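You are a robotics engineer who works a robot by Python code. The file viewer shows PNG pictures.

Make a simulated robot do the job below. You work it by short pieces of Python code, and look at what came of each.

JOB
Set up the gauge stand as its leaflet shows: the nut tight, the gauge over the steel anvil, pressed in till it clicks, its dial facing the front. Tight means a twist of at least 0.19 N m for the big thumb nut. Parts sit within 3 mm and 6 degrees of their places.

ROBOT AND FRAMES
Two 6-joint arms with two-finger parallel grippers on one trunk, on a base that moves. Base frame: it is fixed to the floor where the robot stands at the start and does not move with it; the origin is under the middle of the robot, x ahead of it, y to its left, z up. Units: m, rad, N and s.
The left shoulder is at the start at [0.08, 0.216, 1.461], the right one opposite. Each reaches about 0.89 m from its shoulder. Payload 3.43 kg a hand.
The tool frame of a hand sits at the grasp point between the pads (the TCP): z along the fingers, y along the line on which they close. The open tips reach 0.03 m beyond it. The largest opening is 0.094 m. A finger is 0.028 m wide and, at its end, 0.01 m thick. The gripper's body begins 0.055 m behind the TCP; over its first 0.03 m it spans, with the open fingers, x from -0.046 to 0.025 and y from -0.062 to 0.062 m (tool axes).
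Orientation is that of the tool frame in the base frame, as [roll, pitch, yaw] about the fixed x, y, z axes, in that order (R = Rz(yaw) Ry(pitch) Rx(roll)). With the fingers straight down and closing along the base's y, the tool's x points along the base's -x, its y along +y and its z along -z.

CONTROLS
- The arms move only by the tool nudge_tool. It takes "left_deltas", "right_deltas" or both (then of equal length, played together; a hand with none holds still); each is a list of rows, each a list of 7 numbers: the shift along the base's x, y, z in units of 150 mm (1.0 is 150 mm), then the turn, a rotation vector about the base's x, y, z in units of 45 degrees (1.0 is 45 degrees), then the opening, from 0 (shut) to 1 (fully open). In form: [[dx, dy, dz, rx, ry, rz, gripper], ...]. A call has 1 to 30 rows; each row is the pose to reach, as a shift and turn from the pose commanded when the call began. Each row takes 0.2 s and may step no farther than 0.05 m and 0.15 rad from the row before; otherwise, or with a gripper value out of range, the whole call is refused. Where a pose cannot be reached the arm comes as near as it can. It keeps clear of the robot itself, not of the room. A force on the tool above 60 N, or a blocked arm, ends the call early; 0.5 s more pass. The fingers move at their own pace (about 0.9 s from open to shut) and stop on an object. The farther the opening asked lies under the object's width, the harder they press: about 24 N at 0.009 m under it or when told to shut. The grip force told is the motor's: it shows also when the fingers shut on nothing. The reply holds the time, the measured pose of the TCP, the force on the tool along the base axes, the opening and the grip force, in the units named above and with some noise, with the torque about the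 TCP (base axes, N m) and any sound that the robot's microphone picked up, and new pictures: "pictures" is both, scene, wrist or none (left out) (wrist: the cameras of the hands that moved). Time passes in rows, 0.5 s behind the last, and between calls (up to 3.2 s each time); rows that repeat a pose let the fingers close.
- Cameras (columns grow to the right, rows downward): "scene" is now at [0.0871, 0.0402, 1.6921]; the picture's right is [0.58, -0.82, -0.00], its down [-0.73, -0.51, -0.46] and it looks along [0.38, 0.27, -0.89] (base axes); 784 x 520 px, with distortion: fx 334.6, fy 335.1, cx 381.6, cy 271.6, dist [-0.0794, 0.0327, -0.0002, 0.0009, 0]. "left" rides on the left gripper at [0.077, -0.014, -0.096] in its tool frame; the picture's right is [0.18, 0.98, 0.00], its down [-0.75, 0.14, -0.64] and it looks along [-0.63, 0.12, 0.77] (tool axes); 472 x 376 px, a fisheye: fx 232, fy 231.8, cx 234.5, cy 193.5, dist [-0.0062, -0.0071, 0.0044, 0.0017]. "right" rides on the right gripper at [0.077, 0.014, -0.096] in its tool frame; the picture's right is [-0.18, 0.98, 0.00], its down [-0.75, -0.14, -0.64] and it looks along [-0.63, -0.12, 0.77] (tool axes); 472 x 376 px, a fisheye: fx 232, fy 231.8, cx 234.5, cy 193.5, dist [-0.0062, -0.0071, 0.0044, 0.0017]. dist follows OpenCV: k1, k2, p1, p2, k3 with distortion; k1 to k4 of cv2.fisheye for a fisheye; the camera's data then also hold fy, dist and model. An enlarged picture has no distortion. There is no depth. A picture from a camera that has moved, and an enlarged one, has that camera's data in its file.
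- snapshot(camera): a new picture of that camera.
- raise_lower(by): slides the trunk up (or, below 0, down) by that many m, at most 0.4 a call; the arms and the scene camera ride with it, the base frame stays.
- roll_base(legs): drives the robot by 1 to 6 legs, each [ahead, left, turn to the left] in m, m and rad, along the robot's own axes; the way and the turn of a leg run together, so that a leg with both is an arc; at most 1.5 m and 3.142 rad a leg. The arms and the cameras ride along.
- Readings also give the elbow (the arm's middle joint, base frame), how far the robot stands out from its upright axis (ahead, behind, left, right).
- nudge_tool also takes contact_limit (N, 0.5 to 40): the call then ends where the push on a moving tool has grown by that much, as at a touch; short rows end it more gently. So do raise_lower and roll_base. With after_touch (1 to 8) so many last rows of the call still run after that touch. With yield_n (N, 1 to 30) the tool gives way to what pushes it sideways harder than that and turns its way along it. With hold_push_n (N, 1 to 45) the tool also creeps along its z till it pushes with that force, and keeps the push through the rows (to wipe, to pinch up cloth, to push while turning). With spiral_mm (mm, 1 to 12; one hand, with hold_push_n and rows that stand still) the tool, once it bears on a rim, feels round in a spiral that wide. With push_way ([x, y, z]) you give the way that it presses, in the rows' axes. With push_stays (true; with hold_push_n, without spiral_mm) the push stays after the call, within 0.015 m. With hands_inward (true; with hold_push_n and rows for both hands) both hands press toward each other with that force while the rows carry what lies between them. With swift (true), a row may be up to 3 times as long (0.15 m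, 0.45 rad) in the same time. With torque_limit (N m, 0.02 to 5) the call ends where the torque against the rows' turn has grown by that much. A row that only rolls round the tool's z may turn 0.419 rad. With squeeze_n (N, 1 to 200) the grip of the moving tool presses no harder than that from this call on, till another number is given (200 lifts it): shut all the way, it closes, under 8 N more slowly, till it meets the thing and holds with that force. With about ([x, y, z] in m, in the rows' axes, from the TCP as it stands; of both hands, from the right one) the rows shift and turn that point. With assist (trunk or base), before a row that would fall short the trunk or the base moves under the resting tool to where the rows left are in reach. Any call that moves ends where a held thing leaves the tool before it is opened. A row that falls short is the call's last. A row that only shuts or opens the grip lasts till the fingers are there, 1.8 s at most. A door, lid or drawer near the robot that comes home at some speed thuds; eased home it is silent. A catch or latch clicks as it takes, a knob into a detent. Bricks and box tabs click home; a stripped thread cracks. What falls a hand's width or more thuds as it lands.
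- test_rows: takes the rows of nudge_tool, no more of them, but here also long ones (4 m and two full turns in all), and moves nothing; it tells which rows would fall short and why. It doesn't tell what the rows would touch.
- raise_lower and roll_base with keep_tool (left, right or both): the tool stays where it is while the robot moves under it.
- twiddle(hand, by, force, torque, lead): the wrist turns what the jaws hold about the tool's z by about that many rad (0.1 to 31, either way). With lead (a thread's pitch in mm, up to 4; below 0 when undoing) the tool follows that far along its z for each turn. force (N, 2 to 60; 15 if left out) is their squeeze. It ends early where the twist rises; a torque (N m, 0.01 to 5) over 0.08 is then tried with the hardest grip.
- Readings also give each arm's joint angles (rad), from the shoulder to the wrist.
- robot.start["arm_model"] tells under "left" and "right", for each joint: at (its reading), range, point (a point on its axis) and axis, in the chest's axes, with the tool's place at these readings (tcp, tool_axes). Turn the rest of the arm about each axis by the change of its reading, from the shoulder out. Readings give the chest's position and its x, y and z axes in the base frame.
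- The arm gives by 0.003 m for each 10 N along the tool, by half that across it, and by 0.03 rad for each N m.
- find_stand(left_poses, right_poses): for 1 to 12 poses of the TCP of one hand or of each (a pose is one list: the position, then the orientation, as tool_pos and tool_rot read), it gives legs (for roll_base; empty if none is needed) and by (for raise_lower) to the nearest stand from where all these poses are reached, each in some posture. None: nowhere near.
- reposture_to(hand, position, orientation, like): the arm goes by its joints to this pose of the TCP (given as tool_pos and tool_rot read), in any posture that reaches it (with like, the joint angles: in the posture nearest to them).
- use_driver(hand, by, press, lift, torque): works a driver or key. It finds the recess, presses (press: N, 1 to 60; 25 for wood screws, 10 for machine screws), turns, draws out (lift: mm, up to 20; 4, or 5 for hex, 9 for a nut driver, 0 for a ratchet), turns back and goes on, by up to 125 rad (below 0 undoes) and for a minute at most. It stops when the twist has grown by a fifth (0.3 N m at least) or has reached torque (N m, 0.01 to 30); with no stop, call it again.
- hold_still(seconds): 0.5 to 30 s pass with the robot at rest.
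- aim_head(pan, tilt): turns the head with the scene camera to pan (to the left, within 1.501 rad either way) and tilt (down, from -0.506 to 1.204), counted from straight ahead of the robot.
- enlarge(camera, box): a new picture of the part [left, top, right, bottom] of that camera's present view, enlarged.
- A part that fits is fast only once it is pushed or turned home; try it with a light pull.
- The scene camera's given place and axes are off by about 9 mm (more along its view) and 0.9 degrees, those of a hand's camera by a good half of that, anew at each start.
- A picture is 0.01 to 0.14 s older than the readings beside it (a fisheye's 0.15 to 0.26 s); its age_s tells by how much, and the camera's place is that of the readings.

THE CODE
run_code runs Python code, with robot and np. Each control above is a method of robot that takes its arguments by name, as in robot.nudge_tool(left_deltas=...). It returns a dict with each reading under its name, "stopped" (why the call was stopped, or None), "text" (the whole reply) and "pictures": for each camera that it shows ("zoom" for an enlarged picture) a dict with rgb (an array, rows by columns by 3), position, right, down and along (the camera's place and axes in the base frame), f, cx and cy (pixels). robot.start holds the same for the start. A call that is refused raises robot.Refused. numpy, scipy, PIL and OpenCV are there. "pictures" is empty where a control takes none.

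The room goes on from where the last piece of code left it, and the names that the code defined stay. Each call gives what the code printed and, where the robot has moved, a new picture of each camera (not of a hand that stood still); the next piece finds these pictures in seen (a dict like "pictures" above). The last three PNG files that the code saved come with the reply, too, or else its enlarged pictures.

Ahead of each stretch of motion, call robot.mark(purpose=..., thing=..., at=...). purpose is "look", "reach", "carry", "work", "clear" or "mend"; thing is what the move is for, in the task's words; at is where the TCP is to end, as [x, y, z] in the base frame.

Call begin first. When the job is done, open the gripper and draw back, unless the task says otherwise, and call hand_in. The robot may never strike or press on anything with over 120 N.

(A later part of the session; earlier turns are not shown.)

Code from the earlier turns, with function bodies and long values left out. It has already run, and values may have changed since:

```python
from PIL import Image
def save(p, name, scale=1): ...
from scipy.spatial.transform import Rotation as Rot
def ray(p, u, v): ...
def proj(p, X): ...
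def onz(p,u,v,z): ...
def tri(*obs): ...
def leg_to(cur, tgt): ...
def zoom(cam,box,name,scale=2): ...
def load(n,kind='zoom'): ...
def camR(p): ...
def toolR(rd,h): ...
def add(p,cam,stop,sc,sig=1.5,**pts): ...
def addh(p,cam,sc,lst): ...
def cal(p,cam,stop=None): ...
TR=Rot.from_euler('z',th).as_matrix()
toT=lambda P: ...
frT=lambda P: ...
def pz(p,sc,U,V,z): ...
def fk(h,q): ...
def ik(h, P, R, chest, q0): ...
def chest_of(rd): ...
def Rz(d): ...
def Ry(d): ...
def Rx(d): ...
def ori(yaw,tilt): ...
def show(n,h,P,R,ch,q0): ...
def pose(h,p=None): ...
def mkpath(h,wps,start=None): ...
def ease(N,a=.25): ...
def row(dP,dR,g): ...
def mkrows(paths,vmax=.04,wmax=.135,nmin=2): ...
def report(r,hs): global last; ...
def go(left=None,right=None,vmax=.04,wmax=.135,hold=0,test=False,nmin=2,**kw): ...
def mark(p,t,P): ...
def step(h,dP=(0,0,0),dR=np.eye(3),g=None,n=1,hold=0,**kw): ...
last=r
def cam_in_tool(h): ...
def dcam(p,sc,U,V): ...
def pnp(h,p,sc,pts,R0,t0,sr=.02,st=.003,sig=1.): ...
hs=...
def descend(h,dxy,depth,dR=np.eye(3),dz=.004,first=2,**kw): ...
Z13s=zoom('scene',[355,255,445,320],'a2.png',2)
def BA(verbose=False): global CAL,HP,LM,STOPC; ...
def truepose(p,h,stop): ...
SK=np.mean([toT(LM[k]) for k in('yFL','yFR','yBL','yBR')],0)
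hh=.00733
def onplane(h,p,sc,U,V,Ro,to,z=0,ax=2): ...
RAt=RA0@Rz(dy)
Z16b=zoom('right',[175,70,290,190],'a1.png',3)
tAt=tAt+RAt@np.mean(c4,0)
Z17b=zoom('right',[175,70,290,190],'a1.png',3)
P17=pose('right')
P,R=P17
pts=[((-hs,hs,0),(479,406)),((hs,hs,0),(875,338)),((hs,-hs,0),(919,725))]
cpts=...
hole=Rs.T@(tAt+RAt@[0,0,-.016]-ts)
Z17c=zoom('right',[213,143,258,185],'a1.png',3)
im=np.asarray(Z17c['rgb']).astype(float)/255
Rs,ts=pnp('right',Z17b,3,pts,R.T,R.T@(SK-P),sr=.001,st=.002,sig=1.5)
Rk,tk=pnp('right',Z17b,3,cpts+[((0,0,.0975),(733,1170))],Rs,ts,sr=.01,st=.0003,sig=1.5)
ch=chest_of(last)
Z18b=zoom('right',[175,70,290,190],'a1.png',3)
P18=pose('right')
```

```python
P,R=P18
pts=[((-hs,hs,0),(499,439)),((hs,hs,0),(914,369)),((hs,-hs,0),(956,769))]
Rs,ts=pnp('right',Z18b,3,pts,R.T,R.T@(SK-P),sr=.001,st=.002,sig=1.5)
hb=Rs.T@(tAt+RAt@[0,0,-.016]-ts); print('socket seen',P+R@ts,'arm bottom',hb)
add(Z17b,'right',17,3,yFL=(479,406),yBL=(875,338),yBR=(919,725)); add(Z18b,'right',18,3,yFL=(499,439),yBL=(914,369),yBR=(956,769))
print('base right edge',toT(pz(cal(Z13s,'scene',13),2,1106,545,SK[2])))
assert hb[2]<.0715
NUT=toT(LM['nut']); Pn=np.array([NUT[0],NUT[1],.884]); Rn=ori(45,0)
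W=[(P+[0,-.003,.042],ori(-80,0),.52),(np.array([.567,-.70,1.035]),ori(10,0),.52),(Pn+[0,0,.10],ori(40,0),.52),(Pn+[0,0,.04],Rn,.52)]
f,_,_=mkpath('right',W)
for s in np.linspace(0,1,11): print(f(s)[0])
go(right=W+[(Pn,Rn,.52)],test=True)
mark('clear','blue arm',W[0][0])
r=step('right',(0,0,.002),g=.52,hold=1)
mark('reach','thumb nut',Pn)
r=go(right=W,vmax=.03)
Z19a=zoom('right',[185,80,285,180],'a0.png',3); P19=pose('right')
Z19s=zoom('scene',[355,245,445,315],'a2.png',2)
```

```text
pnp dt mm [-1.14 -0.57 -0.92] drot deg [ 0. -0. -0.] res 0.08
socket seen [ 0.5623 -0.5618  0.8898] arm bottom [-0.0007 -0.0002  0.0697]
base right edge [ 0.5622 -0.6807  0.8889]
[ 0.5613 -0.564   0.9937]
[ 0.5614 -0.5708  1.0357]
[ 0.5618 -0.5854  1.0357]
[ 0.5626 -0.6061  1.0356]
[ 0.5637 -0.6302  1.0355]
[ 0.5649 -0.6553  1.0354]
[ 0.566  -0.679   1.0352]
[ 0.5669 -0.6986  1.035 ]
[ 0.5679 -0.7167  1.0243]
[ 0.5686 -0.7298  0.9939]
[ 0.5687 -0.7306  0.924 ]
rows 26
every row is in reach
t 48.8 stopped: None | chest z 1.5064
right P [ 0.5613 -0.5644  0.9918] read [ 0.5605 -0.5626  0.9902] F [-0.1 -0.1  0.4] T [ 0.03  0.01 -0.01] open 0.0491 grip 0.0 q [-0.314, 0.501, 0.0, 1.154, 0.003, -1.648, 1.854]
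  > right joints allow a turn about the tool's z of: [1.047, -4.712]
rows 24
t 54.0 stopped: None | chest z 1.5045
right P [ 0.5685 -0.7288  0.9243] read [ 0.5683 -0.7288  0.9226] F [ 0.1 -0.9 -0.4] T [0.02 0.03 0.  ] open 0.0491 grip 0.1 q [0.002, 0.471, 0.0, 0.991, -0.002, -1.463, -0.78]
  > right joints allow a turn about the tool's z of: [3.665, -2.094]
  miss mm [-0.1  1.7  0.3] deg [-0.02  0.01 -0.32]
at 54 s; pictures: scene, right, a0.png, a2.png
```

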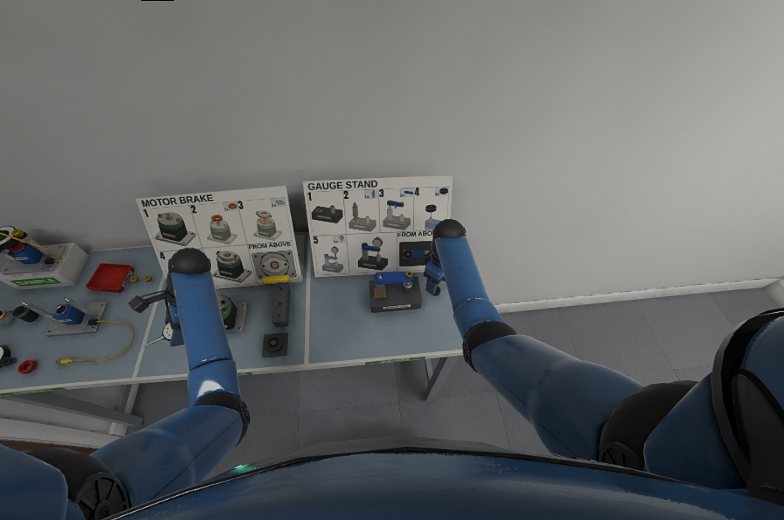

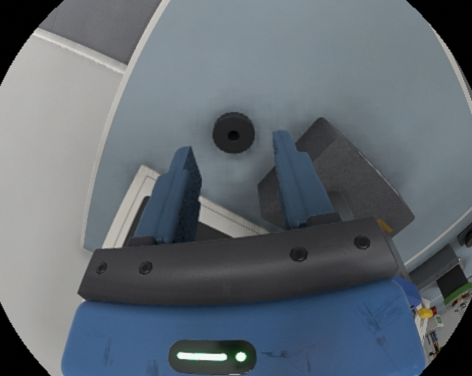

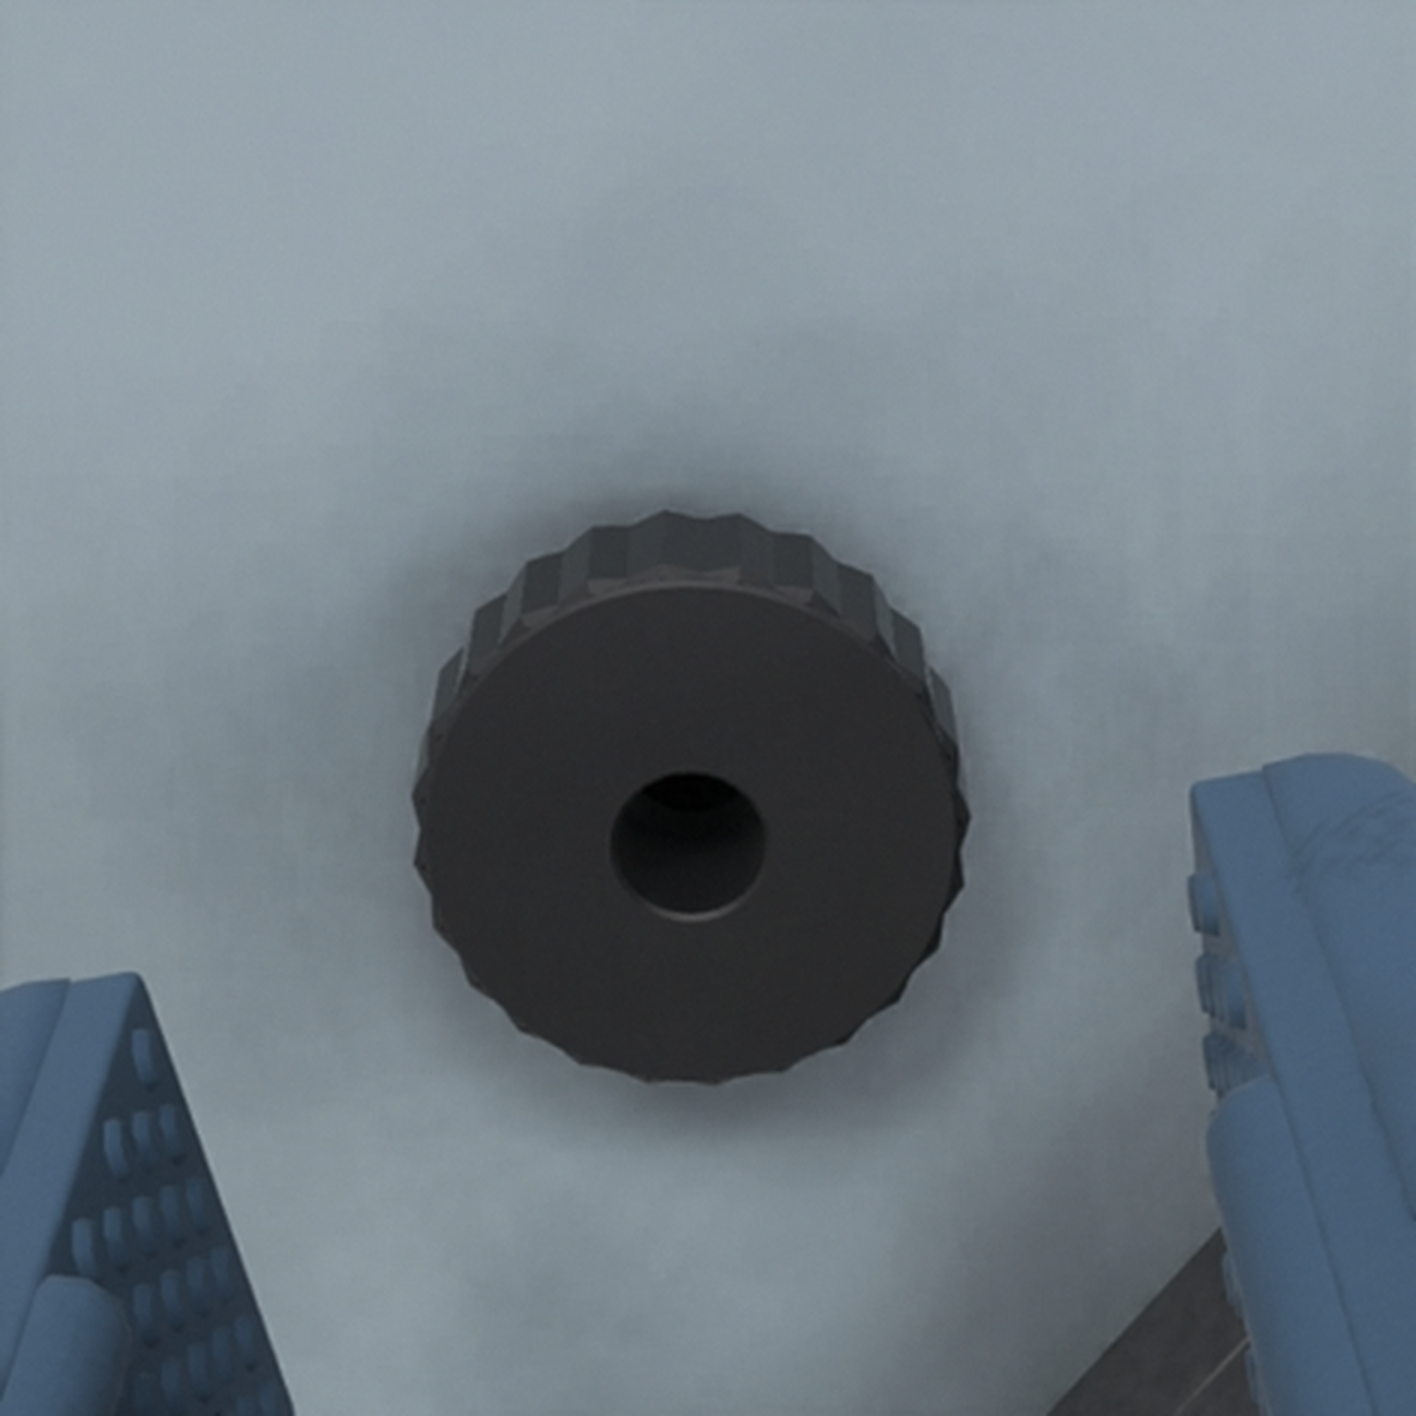

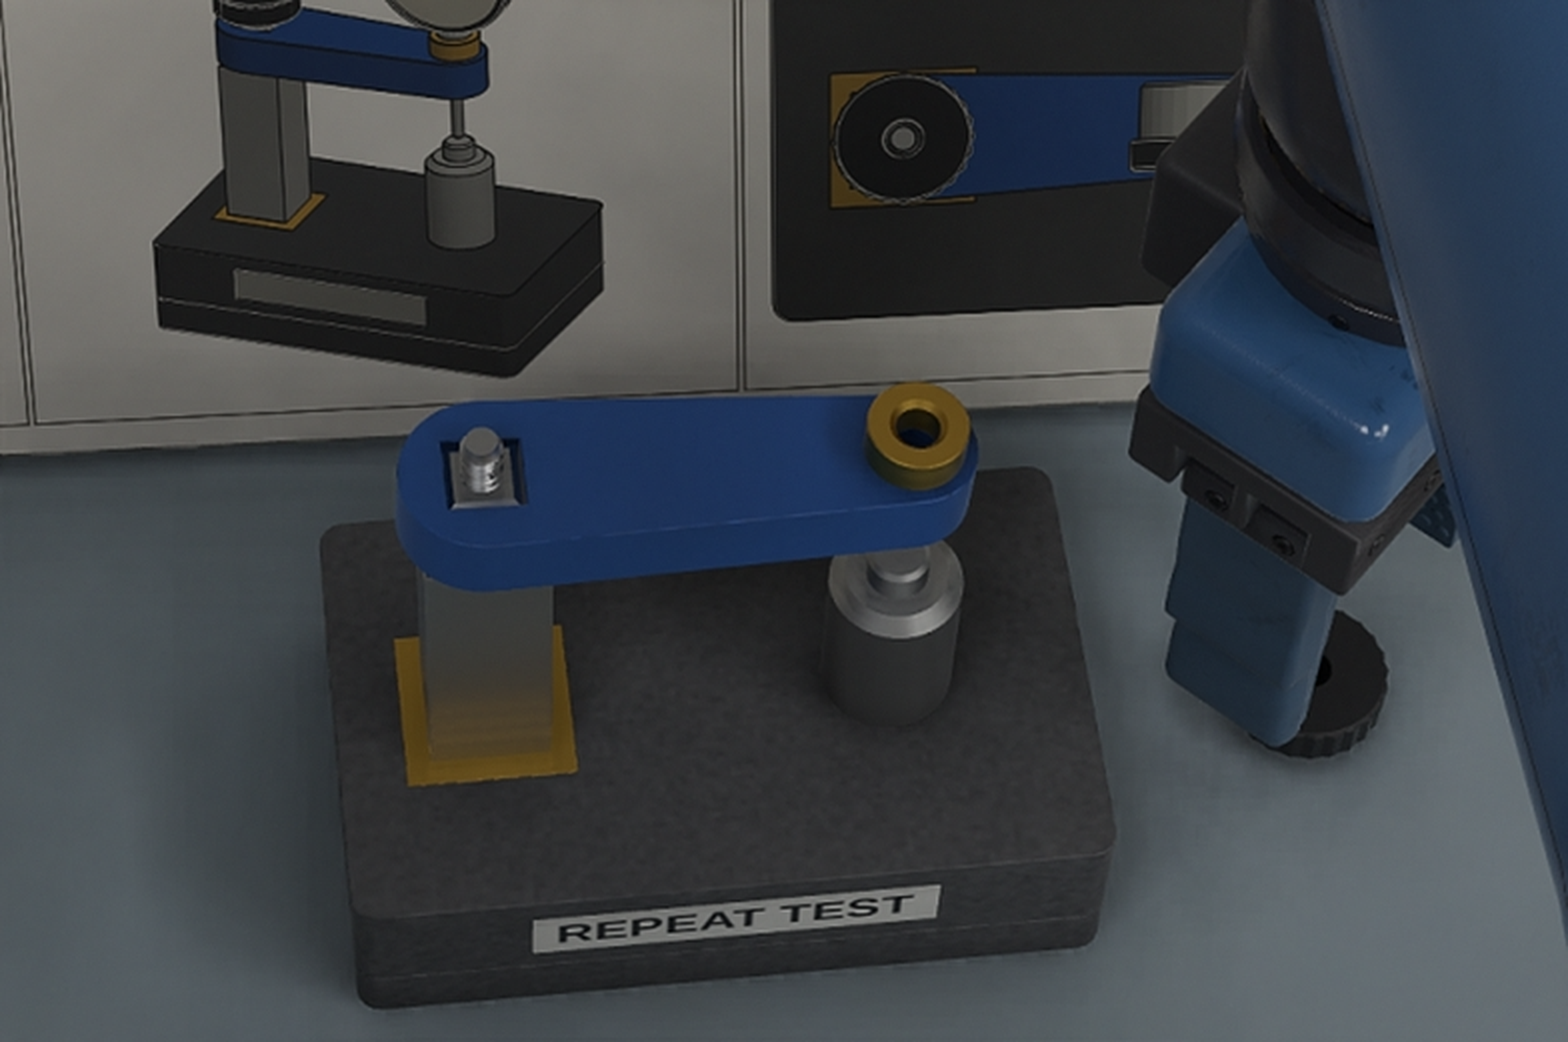

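```python
def best(h,r=None):
    r=r or last; P,R=pose(h); ch=chest_of(r); pf,Rf,_=fk(h,r[h+'_joint angles'])
    Ps=[P,toT(r[h+'_tool_pos']),ch[0]+ch[1]@pf]; Rs=[R,TR.T@toolR(r,h),ch[1]@Rf]
    return np.mean(Ps,0),Rot.from_matrix(Rs).mean().as_matrix()
P,R=best('right'); print(P)
n=onplane('right',Z19a,3,688,845,R.T,R.T@(-P),NUT[2]); print(n,NUT)
for U,V in [(412,800),(413,862),(970,818),(963,885),(715,1085),(650,1082)]: print(np.linalg.norm((onplane('right',Z19a,3,U,V,R.T,R.T@(-P),NUT[2]-.0008)-n)[:2]))
for U,V in [(666,511),(741,513)]: print([np.linalg.norm((onplane('right',Z19a,3,U,V,R.T,R.T@(-P),NUT[2]-dz)-n)[:2]).round(4) for dz in (.009,.01,.011,.012)])
d=np.array([n[0]-P[0],n[1]-P[1],.884-P[2]]); print(d)
mark('reach','thumb nut',P+d)
r=go(right=[(P19[0]+d,Rn,.52)],vmax=.013)
Z20a=zoom('right',[185,105,285,205],'a0.png',2); P20=best('right'); print(P20[0])
```

```text
[ 0.5681 -0.7287  0.923 ]
[ 0.5667 -0.7308  0.8646] [ 0.5687 -0.7306  0.8646]
0.01585798325597131
0.015934919965327175
0.016129929787189617
0.01616391321971775
0.016100303492027186
0.015999689044257158
[np.float64(0.0159), np.float64(0.0155), np.float64(0.0152), np.float64(0.0148)]
[np.float64(0.016), np.float64(0.0156), np.float64(0.0153), np.float64(0.0149)]
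[-0.0014 -0.0022 -0.039 ]
rows 5
t 55.5 stopped: None | chest z 1.5045
right P [ 0.567  -0.7316  0.8834] read [ 0.5672 -0.7311  0.8835] F [-0.2  0.3 -0.2] T [-0.01 -0.03 -0.01] open 0.0491 grip 0.1 q [0.007, 0.517, 0.0, 0.785, -0.002, -1.304, -0.792]
  > right joints allow a turn about the tool's z of: [3.665, -2.094]
  miss mm [-0.1 -0.7 -1.9] deg [0.01 0.11 0.16]
[ 0.5667 -0.7312  0.8832]
at 56 s; pictures: scene, right, a0.png
```

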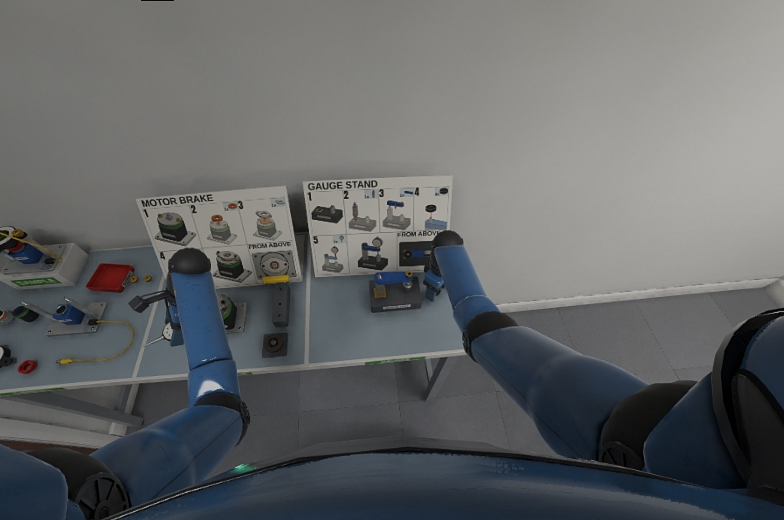

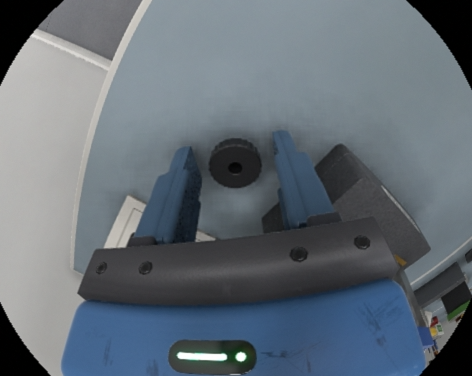

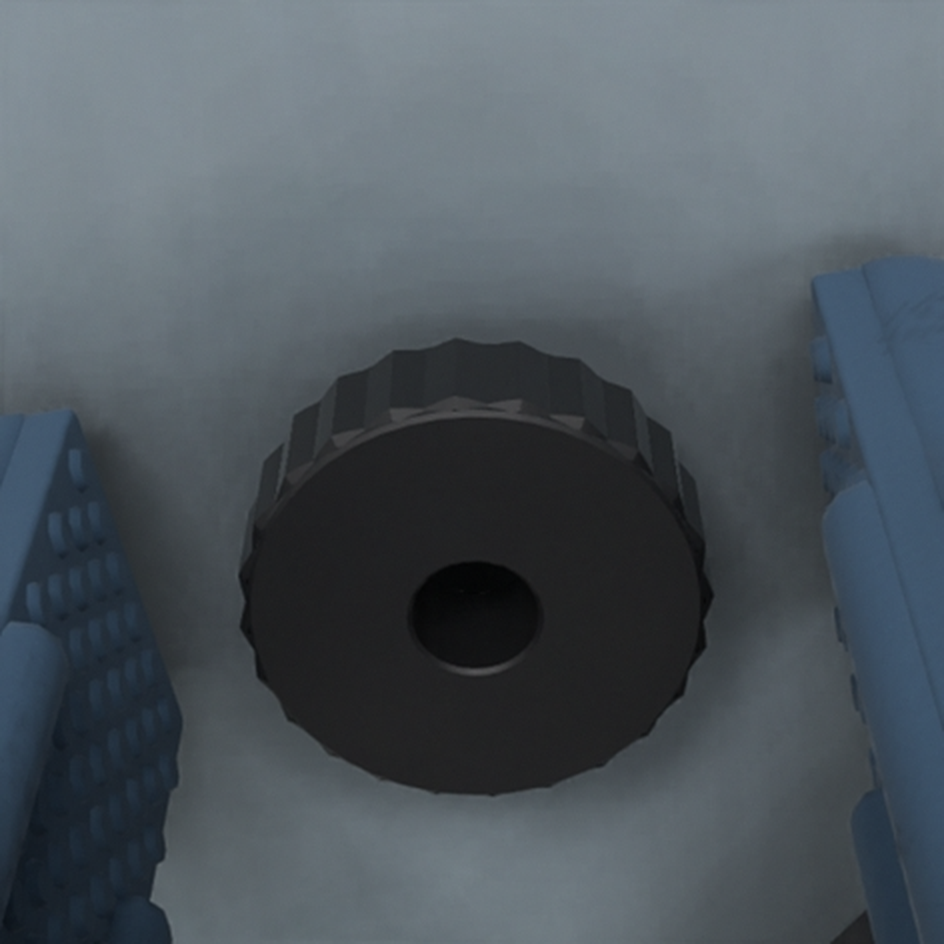

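```python
I3=np.eye(3); O3=np.zeros(3)
for z in (.0175,.0185,.0195):
    c=onplane('right',Z20a,2,476,617,I3,O3,z)
    print(z,c,[np.linalg.norm((onplane('right',Z20a,2,U,V,I3,O3,z+.0008)-c)[:2]).round(4) for U,V in [(238,577),(240,627),(713,596),(706,646),(494,797),(437,795),(455,396),(522,399)]])
```

```text
0.0175 [0.0003 0.0006 0.0175] [np.float64(0.0159), np.float64(0.0159), np.float64(0.0158), np.float64(0.0158), np.float64(0.016), np.float64(0.016), np.float64(0.0158), np.float64(0.0158)]
0.0185 [-0.0003  0.0004  0.0185] [np.float64(0.0161), np.float64(0.0161), np.float64(0.0159), np.float64(0.016), np.float64(0.0161), np.float64(0.0161), np.float64(0.016), np.float64(0.016)]
0.0195 [-0.001   0.0003  0.0195] [np.float64(0.0162), np.float64(0.0162), np.float64(0.0161), np.float64(0.0161), np.float64(0.0163), np.float64(0.0163), np.float64(0.0161), np.float64(0.0161)]
at 56 s; pictures: none, as the robot has not moved
```

```python
r=step('right',g=0,hold=2)
Z21a=zoom('right',[185,105,285,205],'a0.png',2)
assert .029<r['right_opening']<.034
P,R=pose('right'); Rn=ori(45,0)
Pst=np.array([.5622,-.5615,1.033])
W=[(P+[0,0,.10],Rn,0),(np.array([.566,-.70,1.042]),Rn,0),(np.array([.563,-.585,1.05]),Rn,0),(Pst,Rn,0)]
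mark('carry','thumb nut',Pst-[0,0,.014])
r=go(right=W,vmax=.03)
Z22a=zoom('right',[185,105,285,205],'a1.png',2); Z22b=zoom('right',[175,65,295,185],'a2.png',3); P22=best('right'); print(P22[0])
```

```text
t 56.7 stopped: None | chest z 1.5045
right P [ 0.5669 -0.7311  0.8845] read [ 0.5673 -0.7317  0.8828] F [-0.2 -0.4 -0.3] T [0.02 0.01 0.01] open 0.0302 grip 23.9 q [0.007, 0.518, 0.0, 0.784, -0.002, -1.304, -0.792]
  > left_mean force: [-0.13, 0.1, -1.68]
  > right_mean force: [0.24, -0.32, -0.02]
  > right joints allow a turn about the tool's z of: [3.665, -2.094]
rows 16
t 60.2 stopped: None | chest z 1.5045
right P [ 0.5609 -0.5609  1.0339] read [ 0.5607 -0.56    1.0328] F [-0.2 -0.2 -0.5] T [ 0.02 -0.05  0.  ] open 0.0302 grip 23.8 q [-0.319, 0.515, 0.0, 1.265, 0.002, -1.777, -0.466]
  > right joints allow a turn about the tool's z of: [3.316, -2.443]
  miss mm [-1.3  0.6  0.9] deg [ 0.24 -0.17  0.13]
[ 0.5609 -0.5605  1.0329]
at 60 s; pictures: scene, right, a0.png, a1.png, a2.png
```

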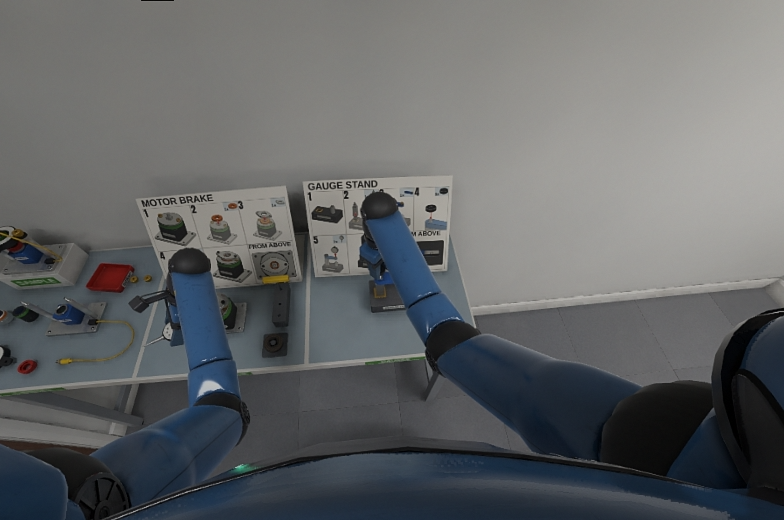

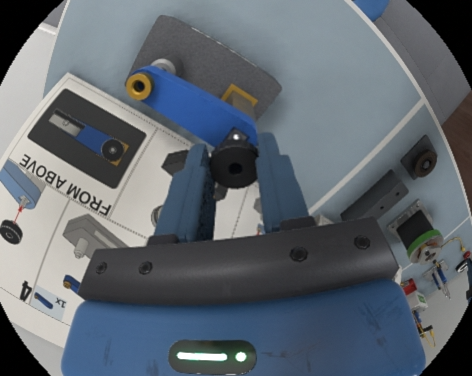

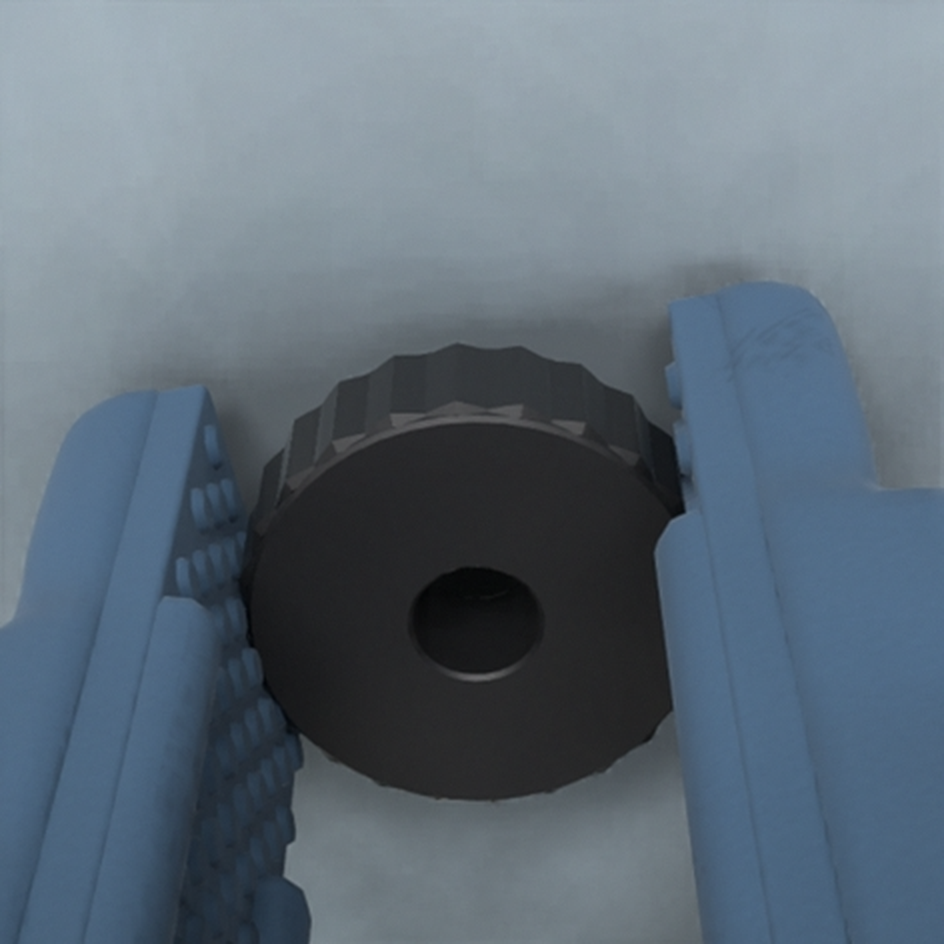

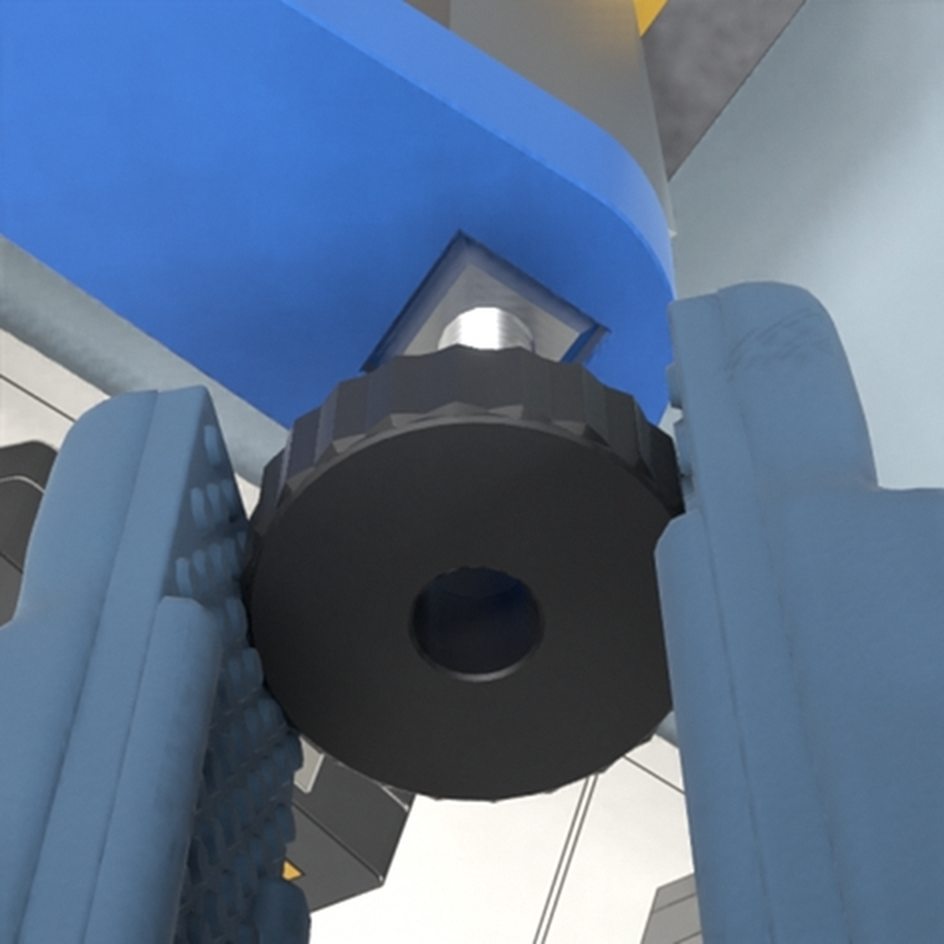

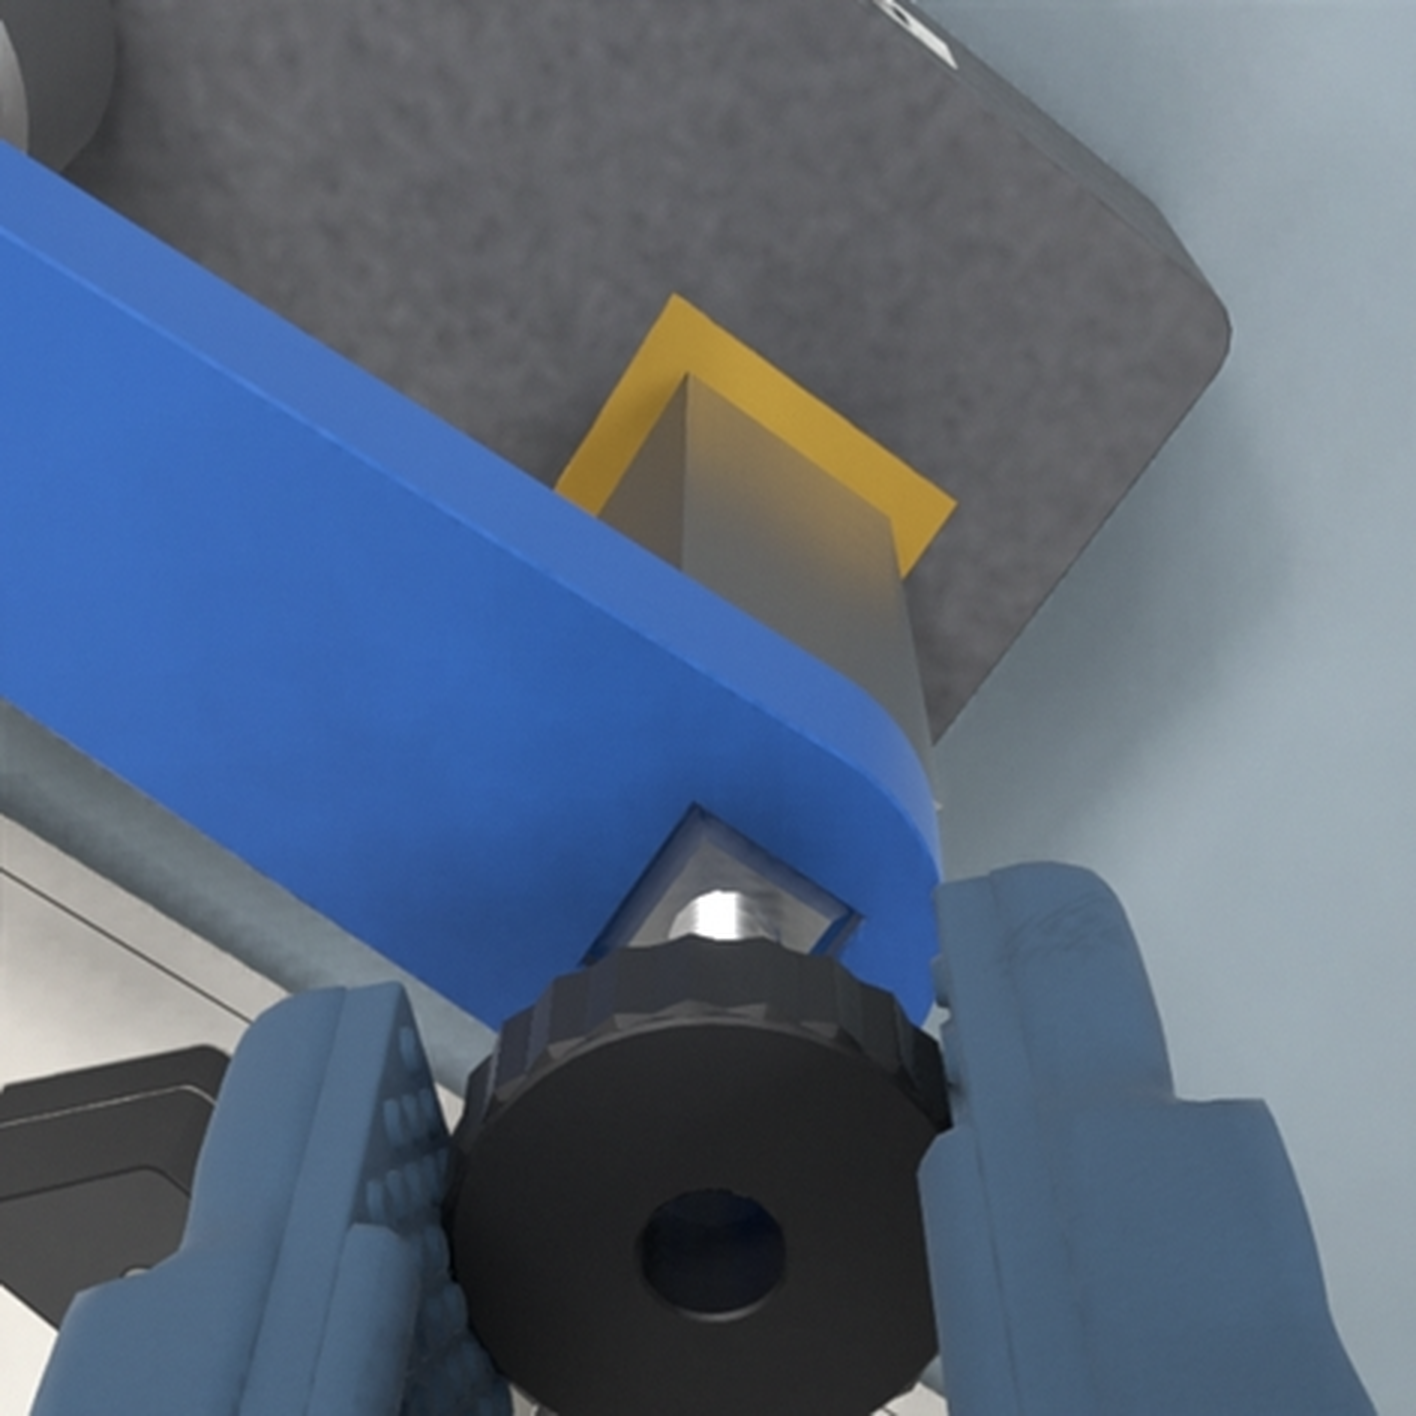

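```python
P,R=P22
pts=[((-hs,-hs,0),(674,292)),((-hs,hs,0),(958,503)),((-.012,-.012,.0004),(688,373)),((-.012,.012,.0004),(889,518)),((-hh,-hh,.086),(694,801)),((-hh,hh,.086),(866,916))]
Rs,ts=pnp('right',Z22b,3,pts,R.T,R.T@(SK-P),sr=.001,st=.001,sig=1.5)
print('socket seen',P+R@ts,Rot.from_matrix(R@Rs).as_rotvec(degrees=True))
nt=onplane('right',Z22a,2,476,622,I3,O3,.018); nb=nt+[0,0,.0156]; print(nt,'nut bottom in socket frame',Rs.T@(nb-ts))
for X,(U,V) in pts: print(onplane('right',Z22b,3,U,V,R.T,R.T@(-P),SK[2]+X[2])-X)
print('nut bottom',P+R@nb,'tool tilt',Rot.from_matrix(R@Rn.T).as_rotvec(degrees=True))
Z22c=zoom('right',[115,50,185,115],'a0.png',2)
```

```text
pnp dt mm [-0.16  2.7   1.35] drot deg [-0.04 -0.08  0.01] res 2.16
socket seen [ 0.5611 -0.5586  0.8876] [ 0.0856 -0.0318 -0.0091]
[-0.0004  0.0004  0.018 ] nut bottom in socket frame [-0.0001 -0.001   0.1117]
[ 0.5608 -0.5588  0.8889]
[ 0.5608 -0.5588  0.8889]
[ 0.5609 -0.5586  0.8889]
[ 0.5608 -0.5588  0.8889]
[ 0.5604 -0.5593  0.8889]
[ 0.5606 -0.5592  0.8889]
nut bottom [ 0.5609 -0.5598  0.9993] tool tilt [ 0.2173 -0.1143  0.1541]
at 60 s; pictures: a0.png
```

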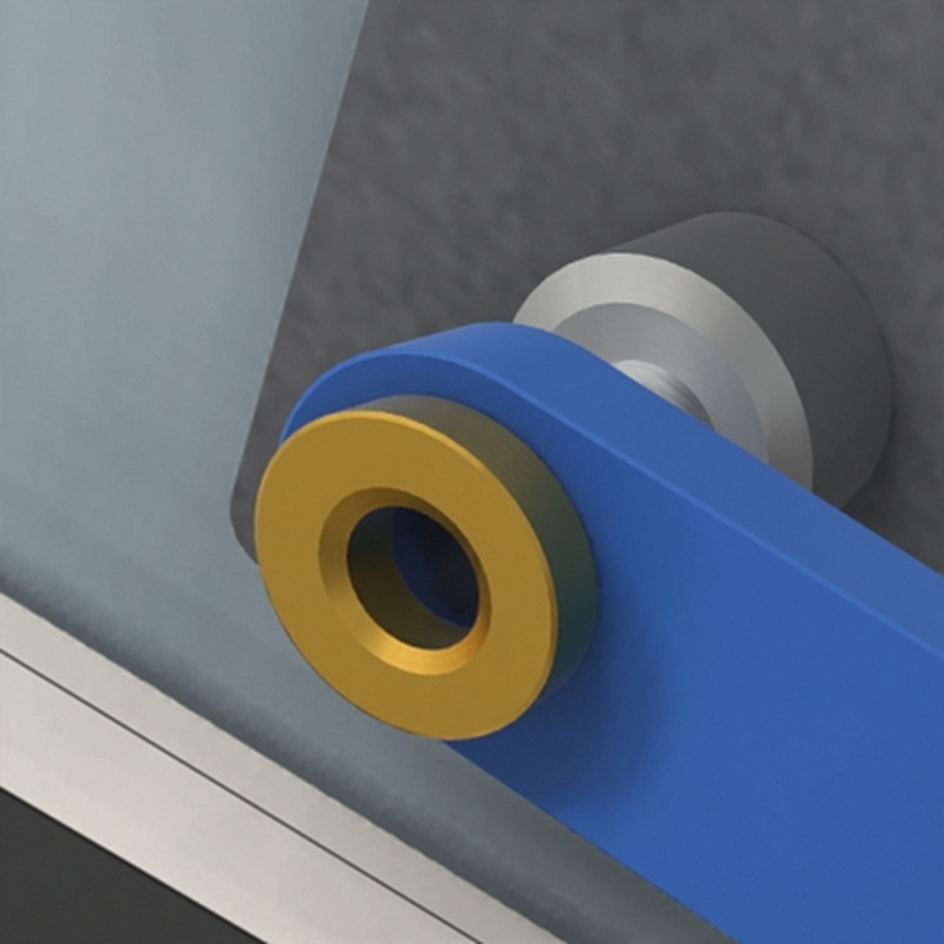

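```python
mark('carry','thumb nut',P+[0,.0008,-.015])
r=descend('right',(-.0002,.0008),.021,dR=Rx(-.15)@Ry(.1),dz=.002,contact_limit=4)
Z23b=zoom('right',[175,65,295,185],'a2.png',3); P23=best('right'); print(P23[0])
```

```text
t 62.6 stopped: stopped in row 9 (right hand): the force on the tool changed by as much as was asked; the commanded pose now lies on the row's line, as far along as the tool got | chest z 1.5045
right P [ 0.5623 -0.5606  1.0203] read [ 0.5618 -0.5601  1.0187] F [-0.2 -0.5  0.6] T [-0.03  0.05 -0.02] open 0.0302 grip 24.2 q [-0.319, 0.513, 0.0, 1.225, 0.002, -1.737, -0.466]
  > right joints allow a turn about the tool's z of: [3.316, -2.443]
  > stopped in row 9 (right hand): the force on the tool changed by as much as was asked; the commanded pose now lies on the row's line, as far along as the tool got
[ 0.5617 -0.5604  1.0191]
at 63 s; pictures: scene, right, a2.png
```

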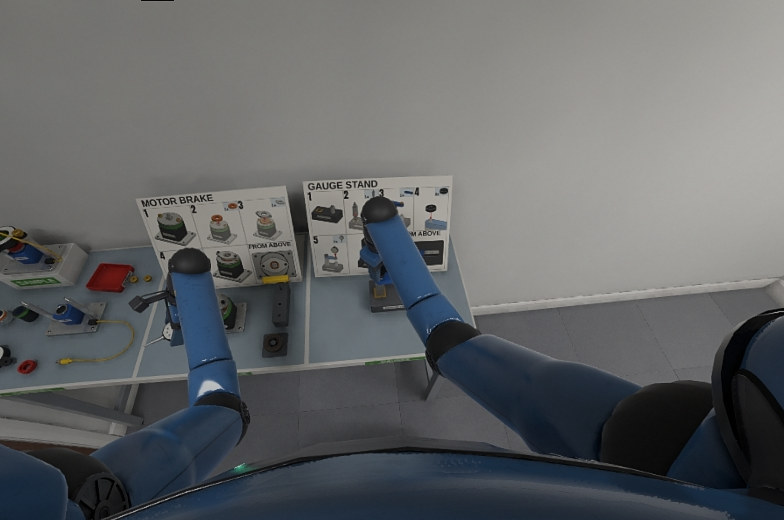

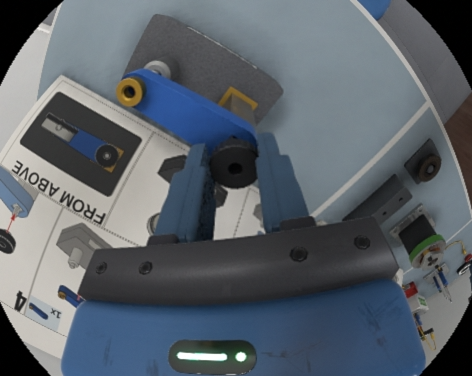

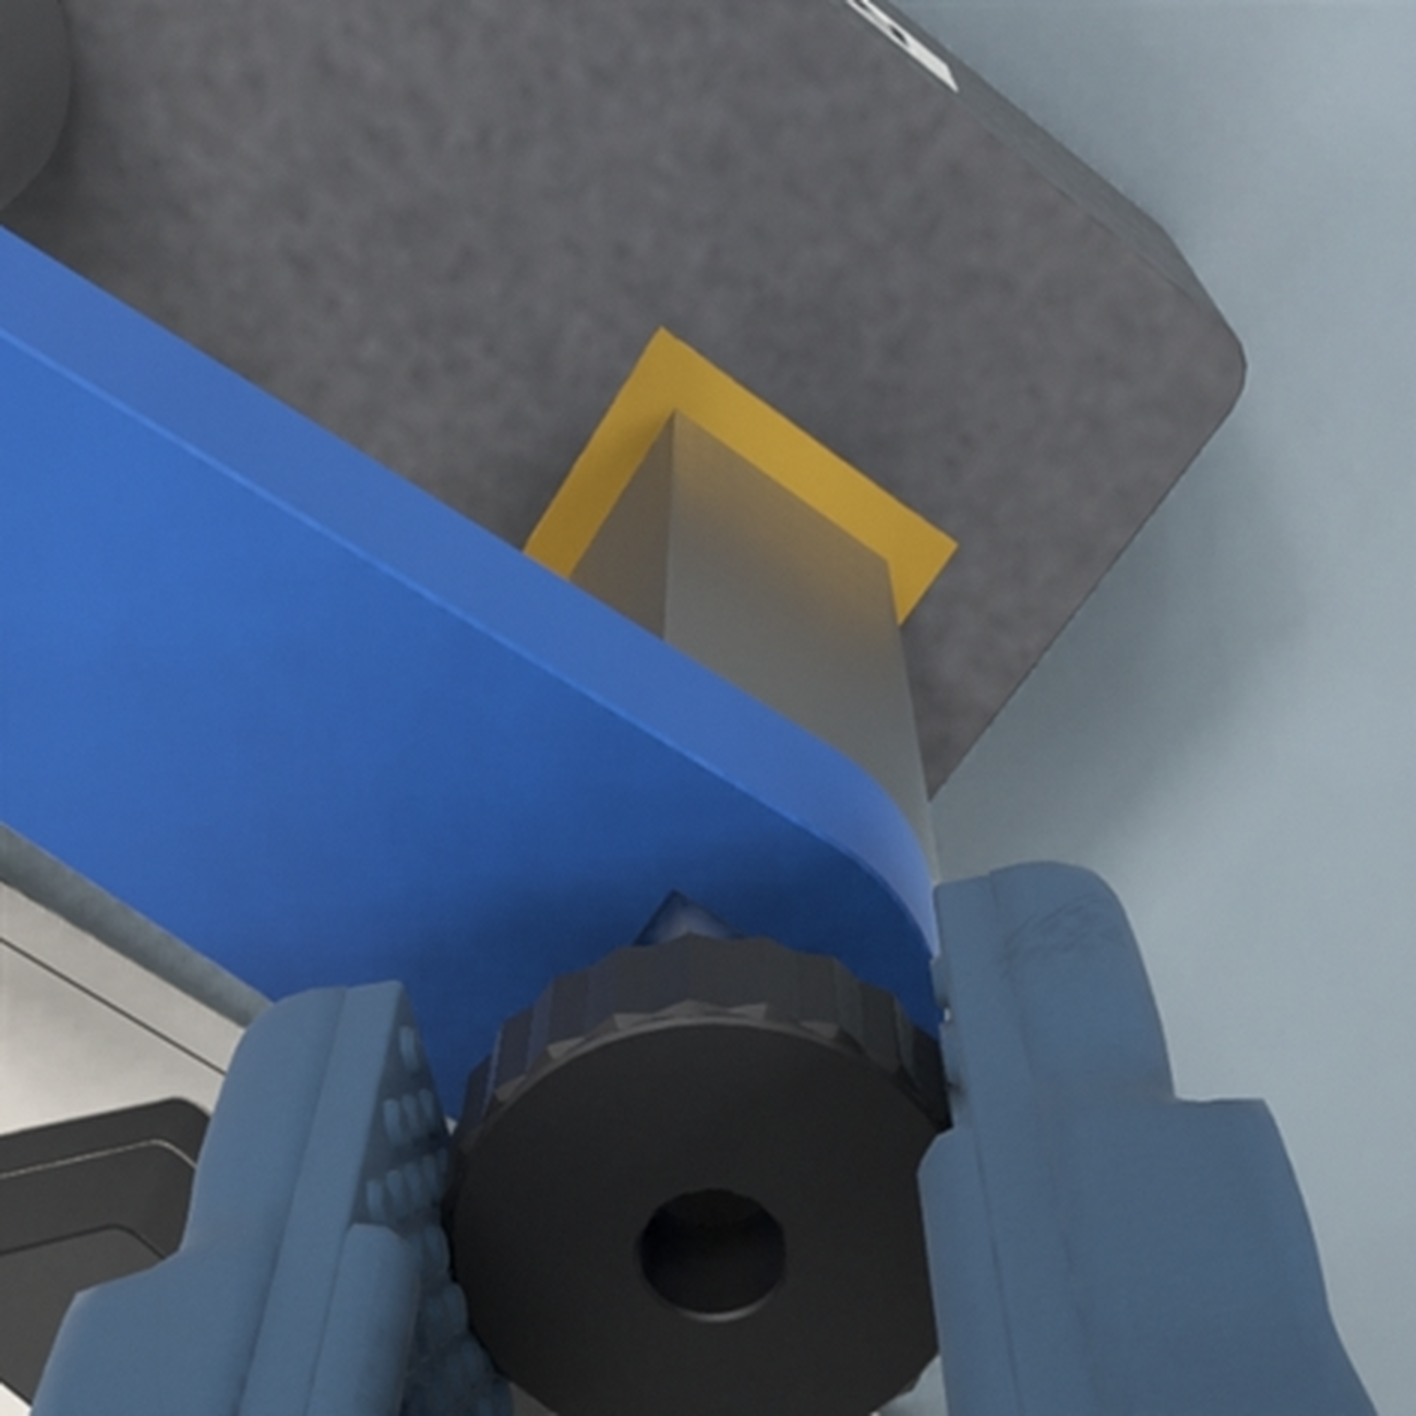

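```python
P,R=P23
pts=[((-hs,-hs,0),(661,325)),((-hs,hs,0),(959,546)),((-.012,-.012,.0004),(674,410)),((-.012,.012,.0004),(887,561)),((-hh,-hh,.086),(674,891))]
Rs,ts=pnp('right',Z23b,3,pts,R.T,R.T@(np.array([.561,-.559,.8885])-P),sr=.001,st=.001,sig=1.5)
print('socket seen',P+R@ts,'nut bottom in socket frame',Rs.T@(nb-ts))
for X,(U,V) in pts: print(onplane('right',Z23b,3,U,V,R.T,R.T@(-P),SK[2]+X[2])-X)
print('nut bottom',P+R@nb,'tool tilt',Rot.from_matrix(R@Rn.T).as_rotvec(degrees=True))
Z23l=robot.snapshot(camera='left')['pictures']['left']; print(proj(cal(Z23l,'left'),frT([.562,-.56,.985])))
Z23c=zoom('right',[222,155,248,181],'a1.png',2)
im=np.asarray(Z23c['rgb']).astype(float)/255; Image.fromarray((im**.5*255).astype(np.uint8)).resize((944,944),Image.LANCZOS).save('a1.png')
```

```text
pnp dt mm [ 0.19 -1.32 -0.38] drot deg [-0.07 -0.02  0.  ] res 1.42
socket seen [ 0.5618 -0.5601  0.8889] nut bottom in socket frame [-0.0002  0.0004  0.0966]
[ 0.5616 -0.56    0.8889]
[ 0.5617 -0.56    0.8889]
[ 0.5619 -0.56    0.8889]
[ 0.5617 -0.56    0.8889]
[ 0.5619 -0.5603  0.8889]
nut bottom [ 0.5617 -0.5598  0.9855] tool tilt [ 0.1155 -0.0285  0.177 ]
[[139.4845 452.4251]]
at 63 s; pictures: a1.png
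```

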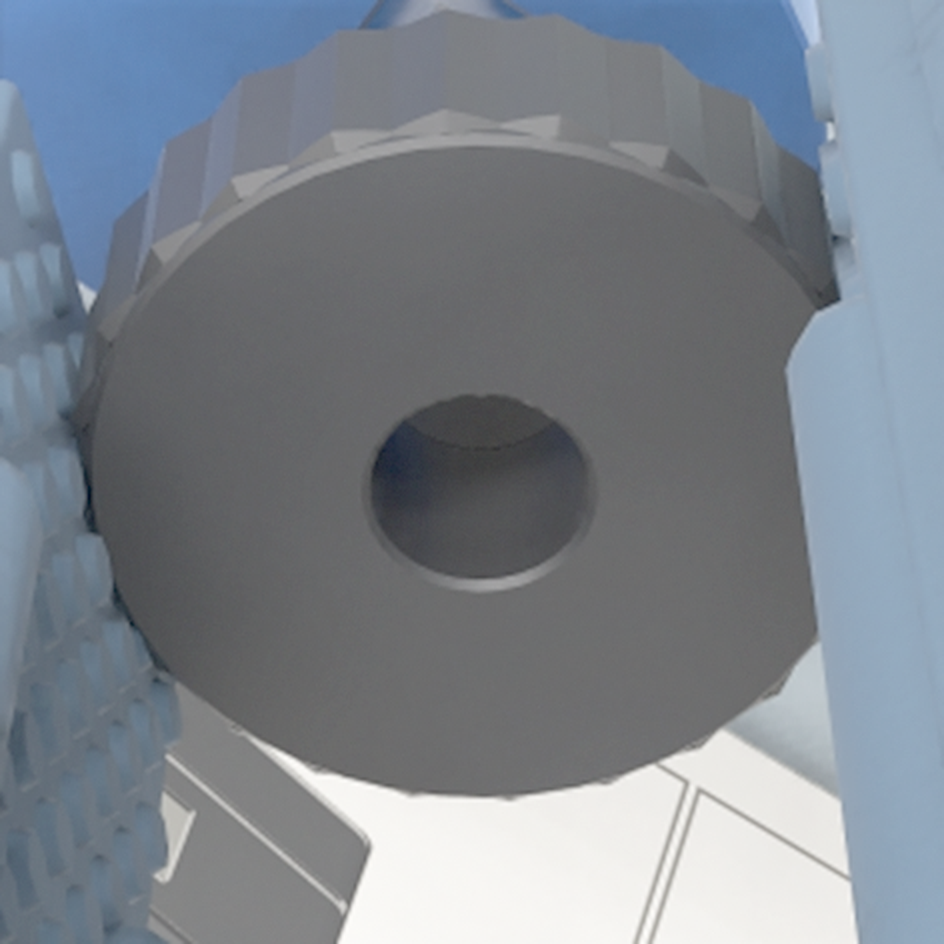

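```python
mark('work','thumb nut',P+[0,0,-.010])
rows=[[0,0,0,0,0,-a/(np.pi/4),0] for a in np.linspace(0,3.1,11)[1:]]
r=robot.nudge_tool(right_deltas=rows,hold_push_n=4,torque_limit=.15); report(r,['right'])
Z24b=zoom('right',[175,65,295,185],'a2.png',3); P24=best('right'); print(P24[0])
```

```text
t 65.1 stopped: None | chest z 1.5045
right P [ 0.5623 -0.562   1.0169] read [ 0.5618 -0.5593  1.0162] F [1.  0.1 1.9] T [-0.05  0.02 -0.01] open 0.0302 grip 23.8 q [-0.319, 0.515, 0.0, 1.21, 0.005, -1.723, 2.639]
  > right joints allow a turn about the tool's z of: [0.349, -5.585]
[ 0.5618 -0.5603  1.0159]
at 65 s; pictures: scene, right, a2.png
```

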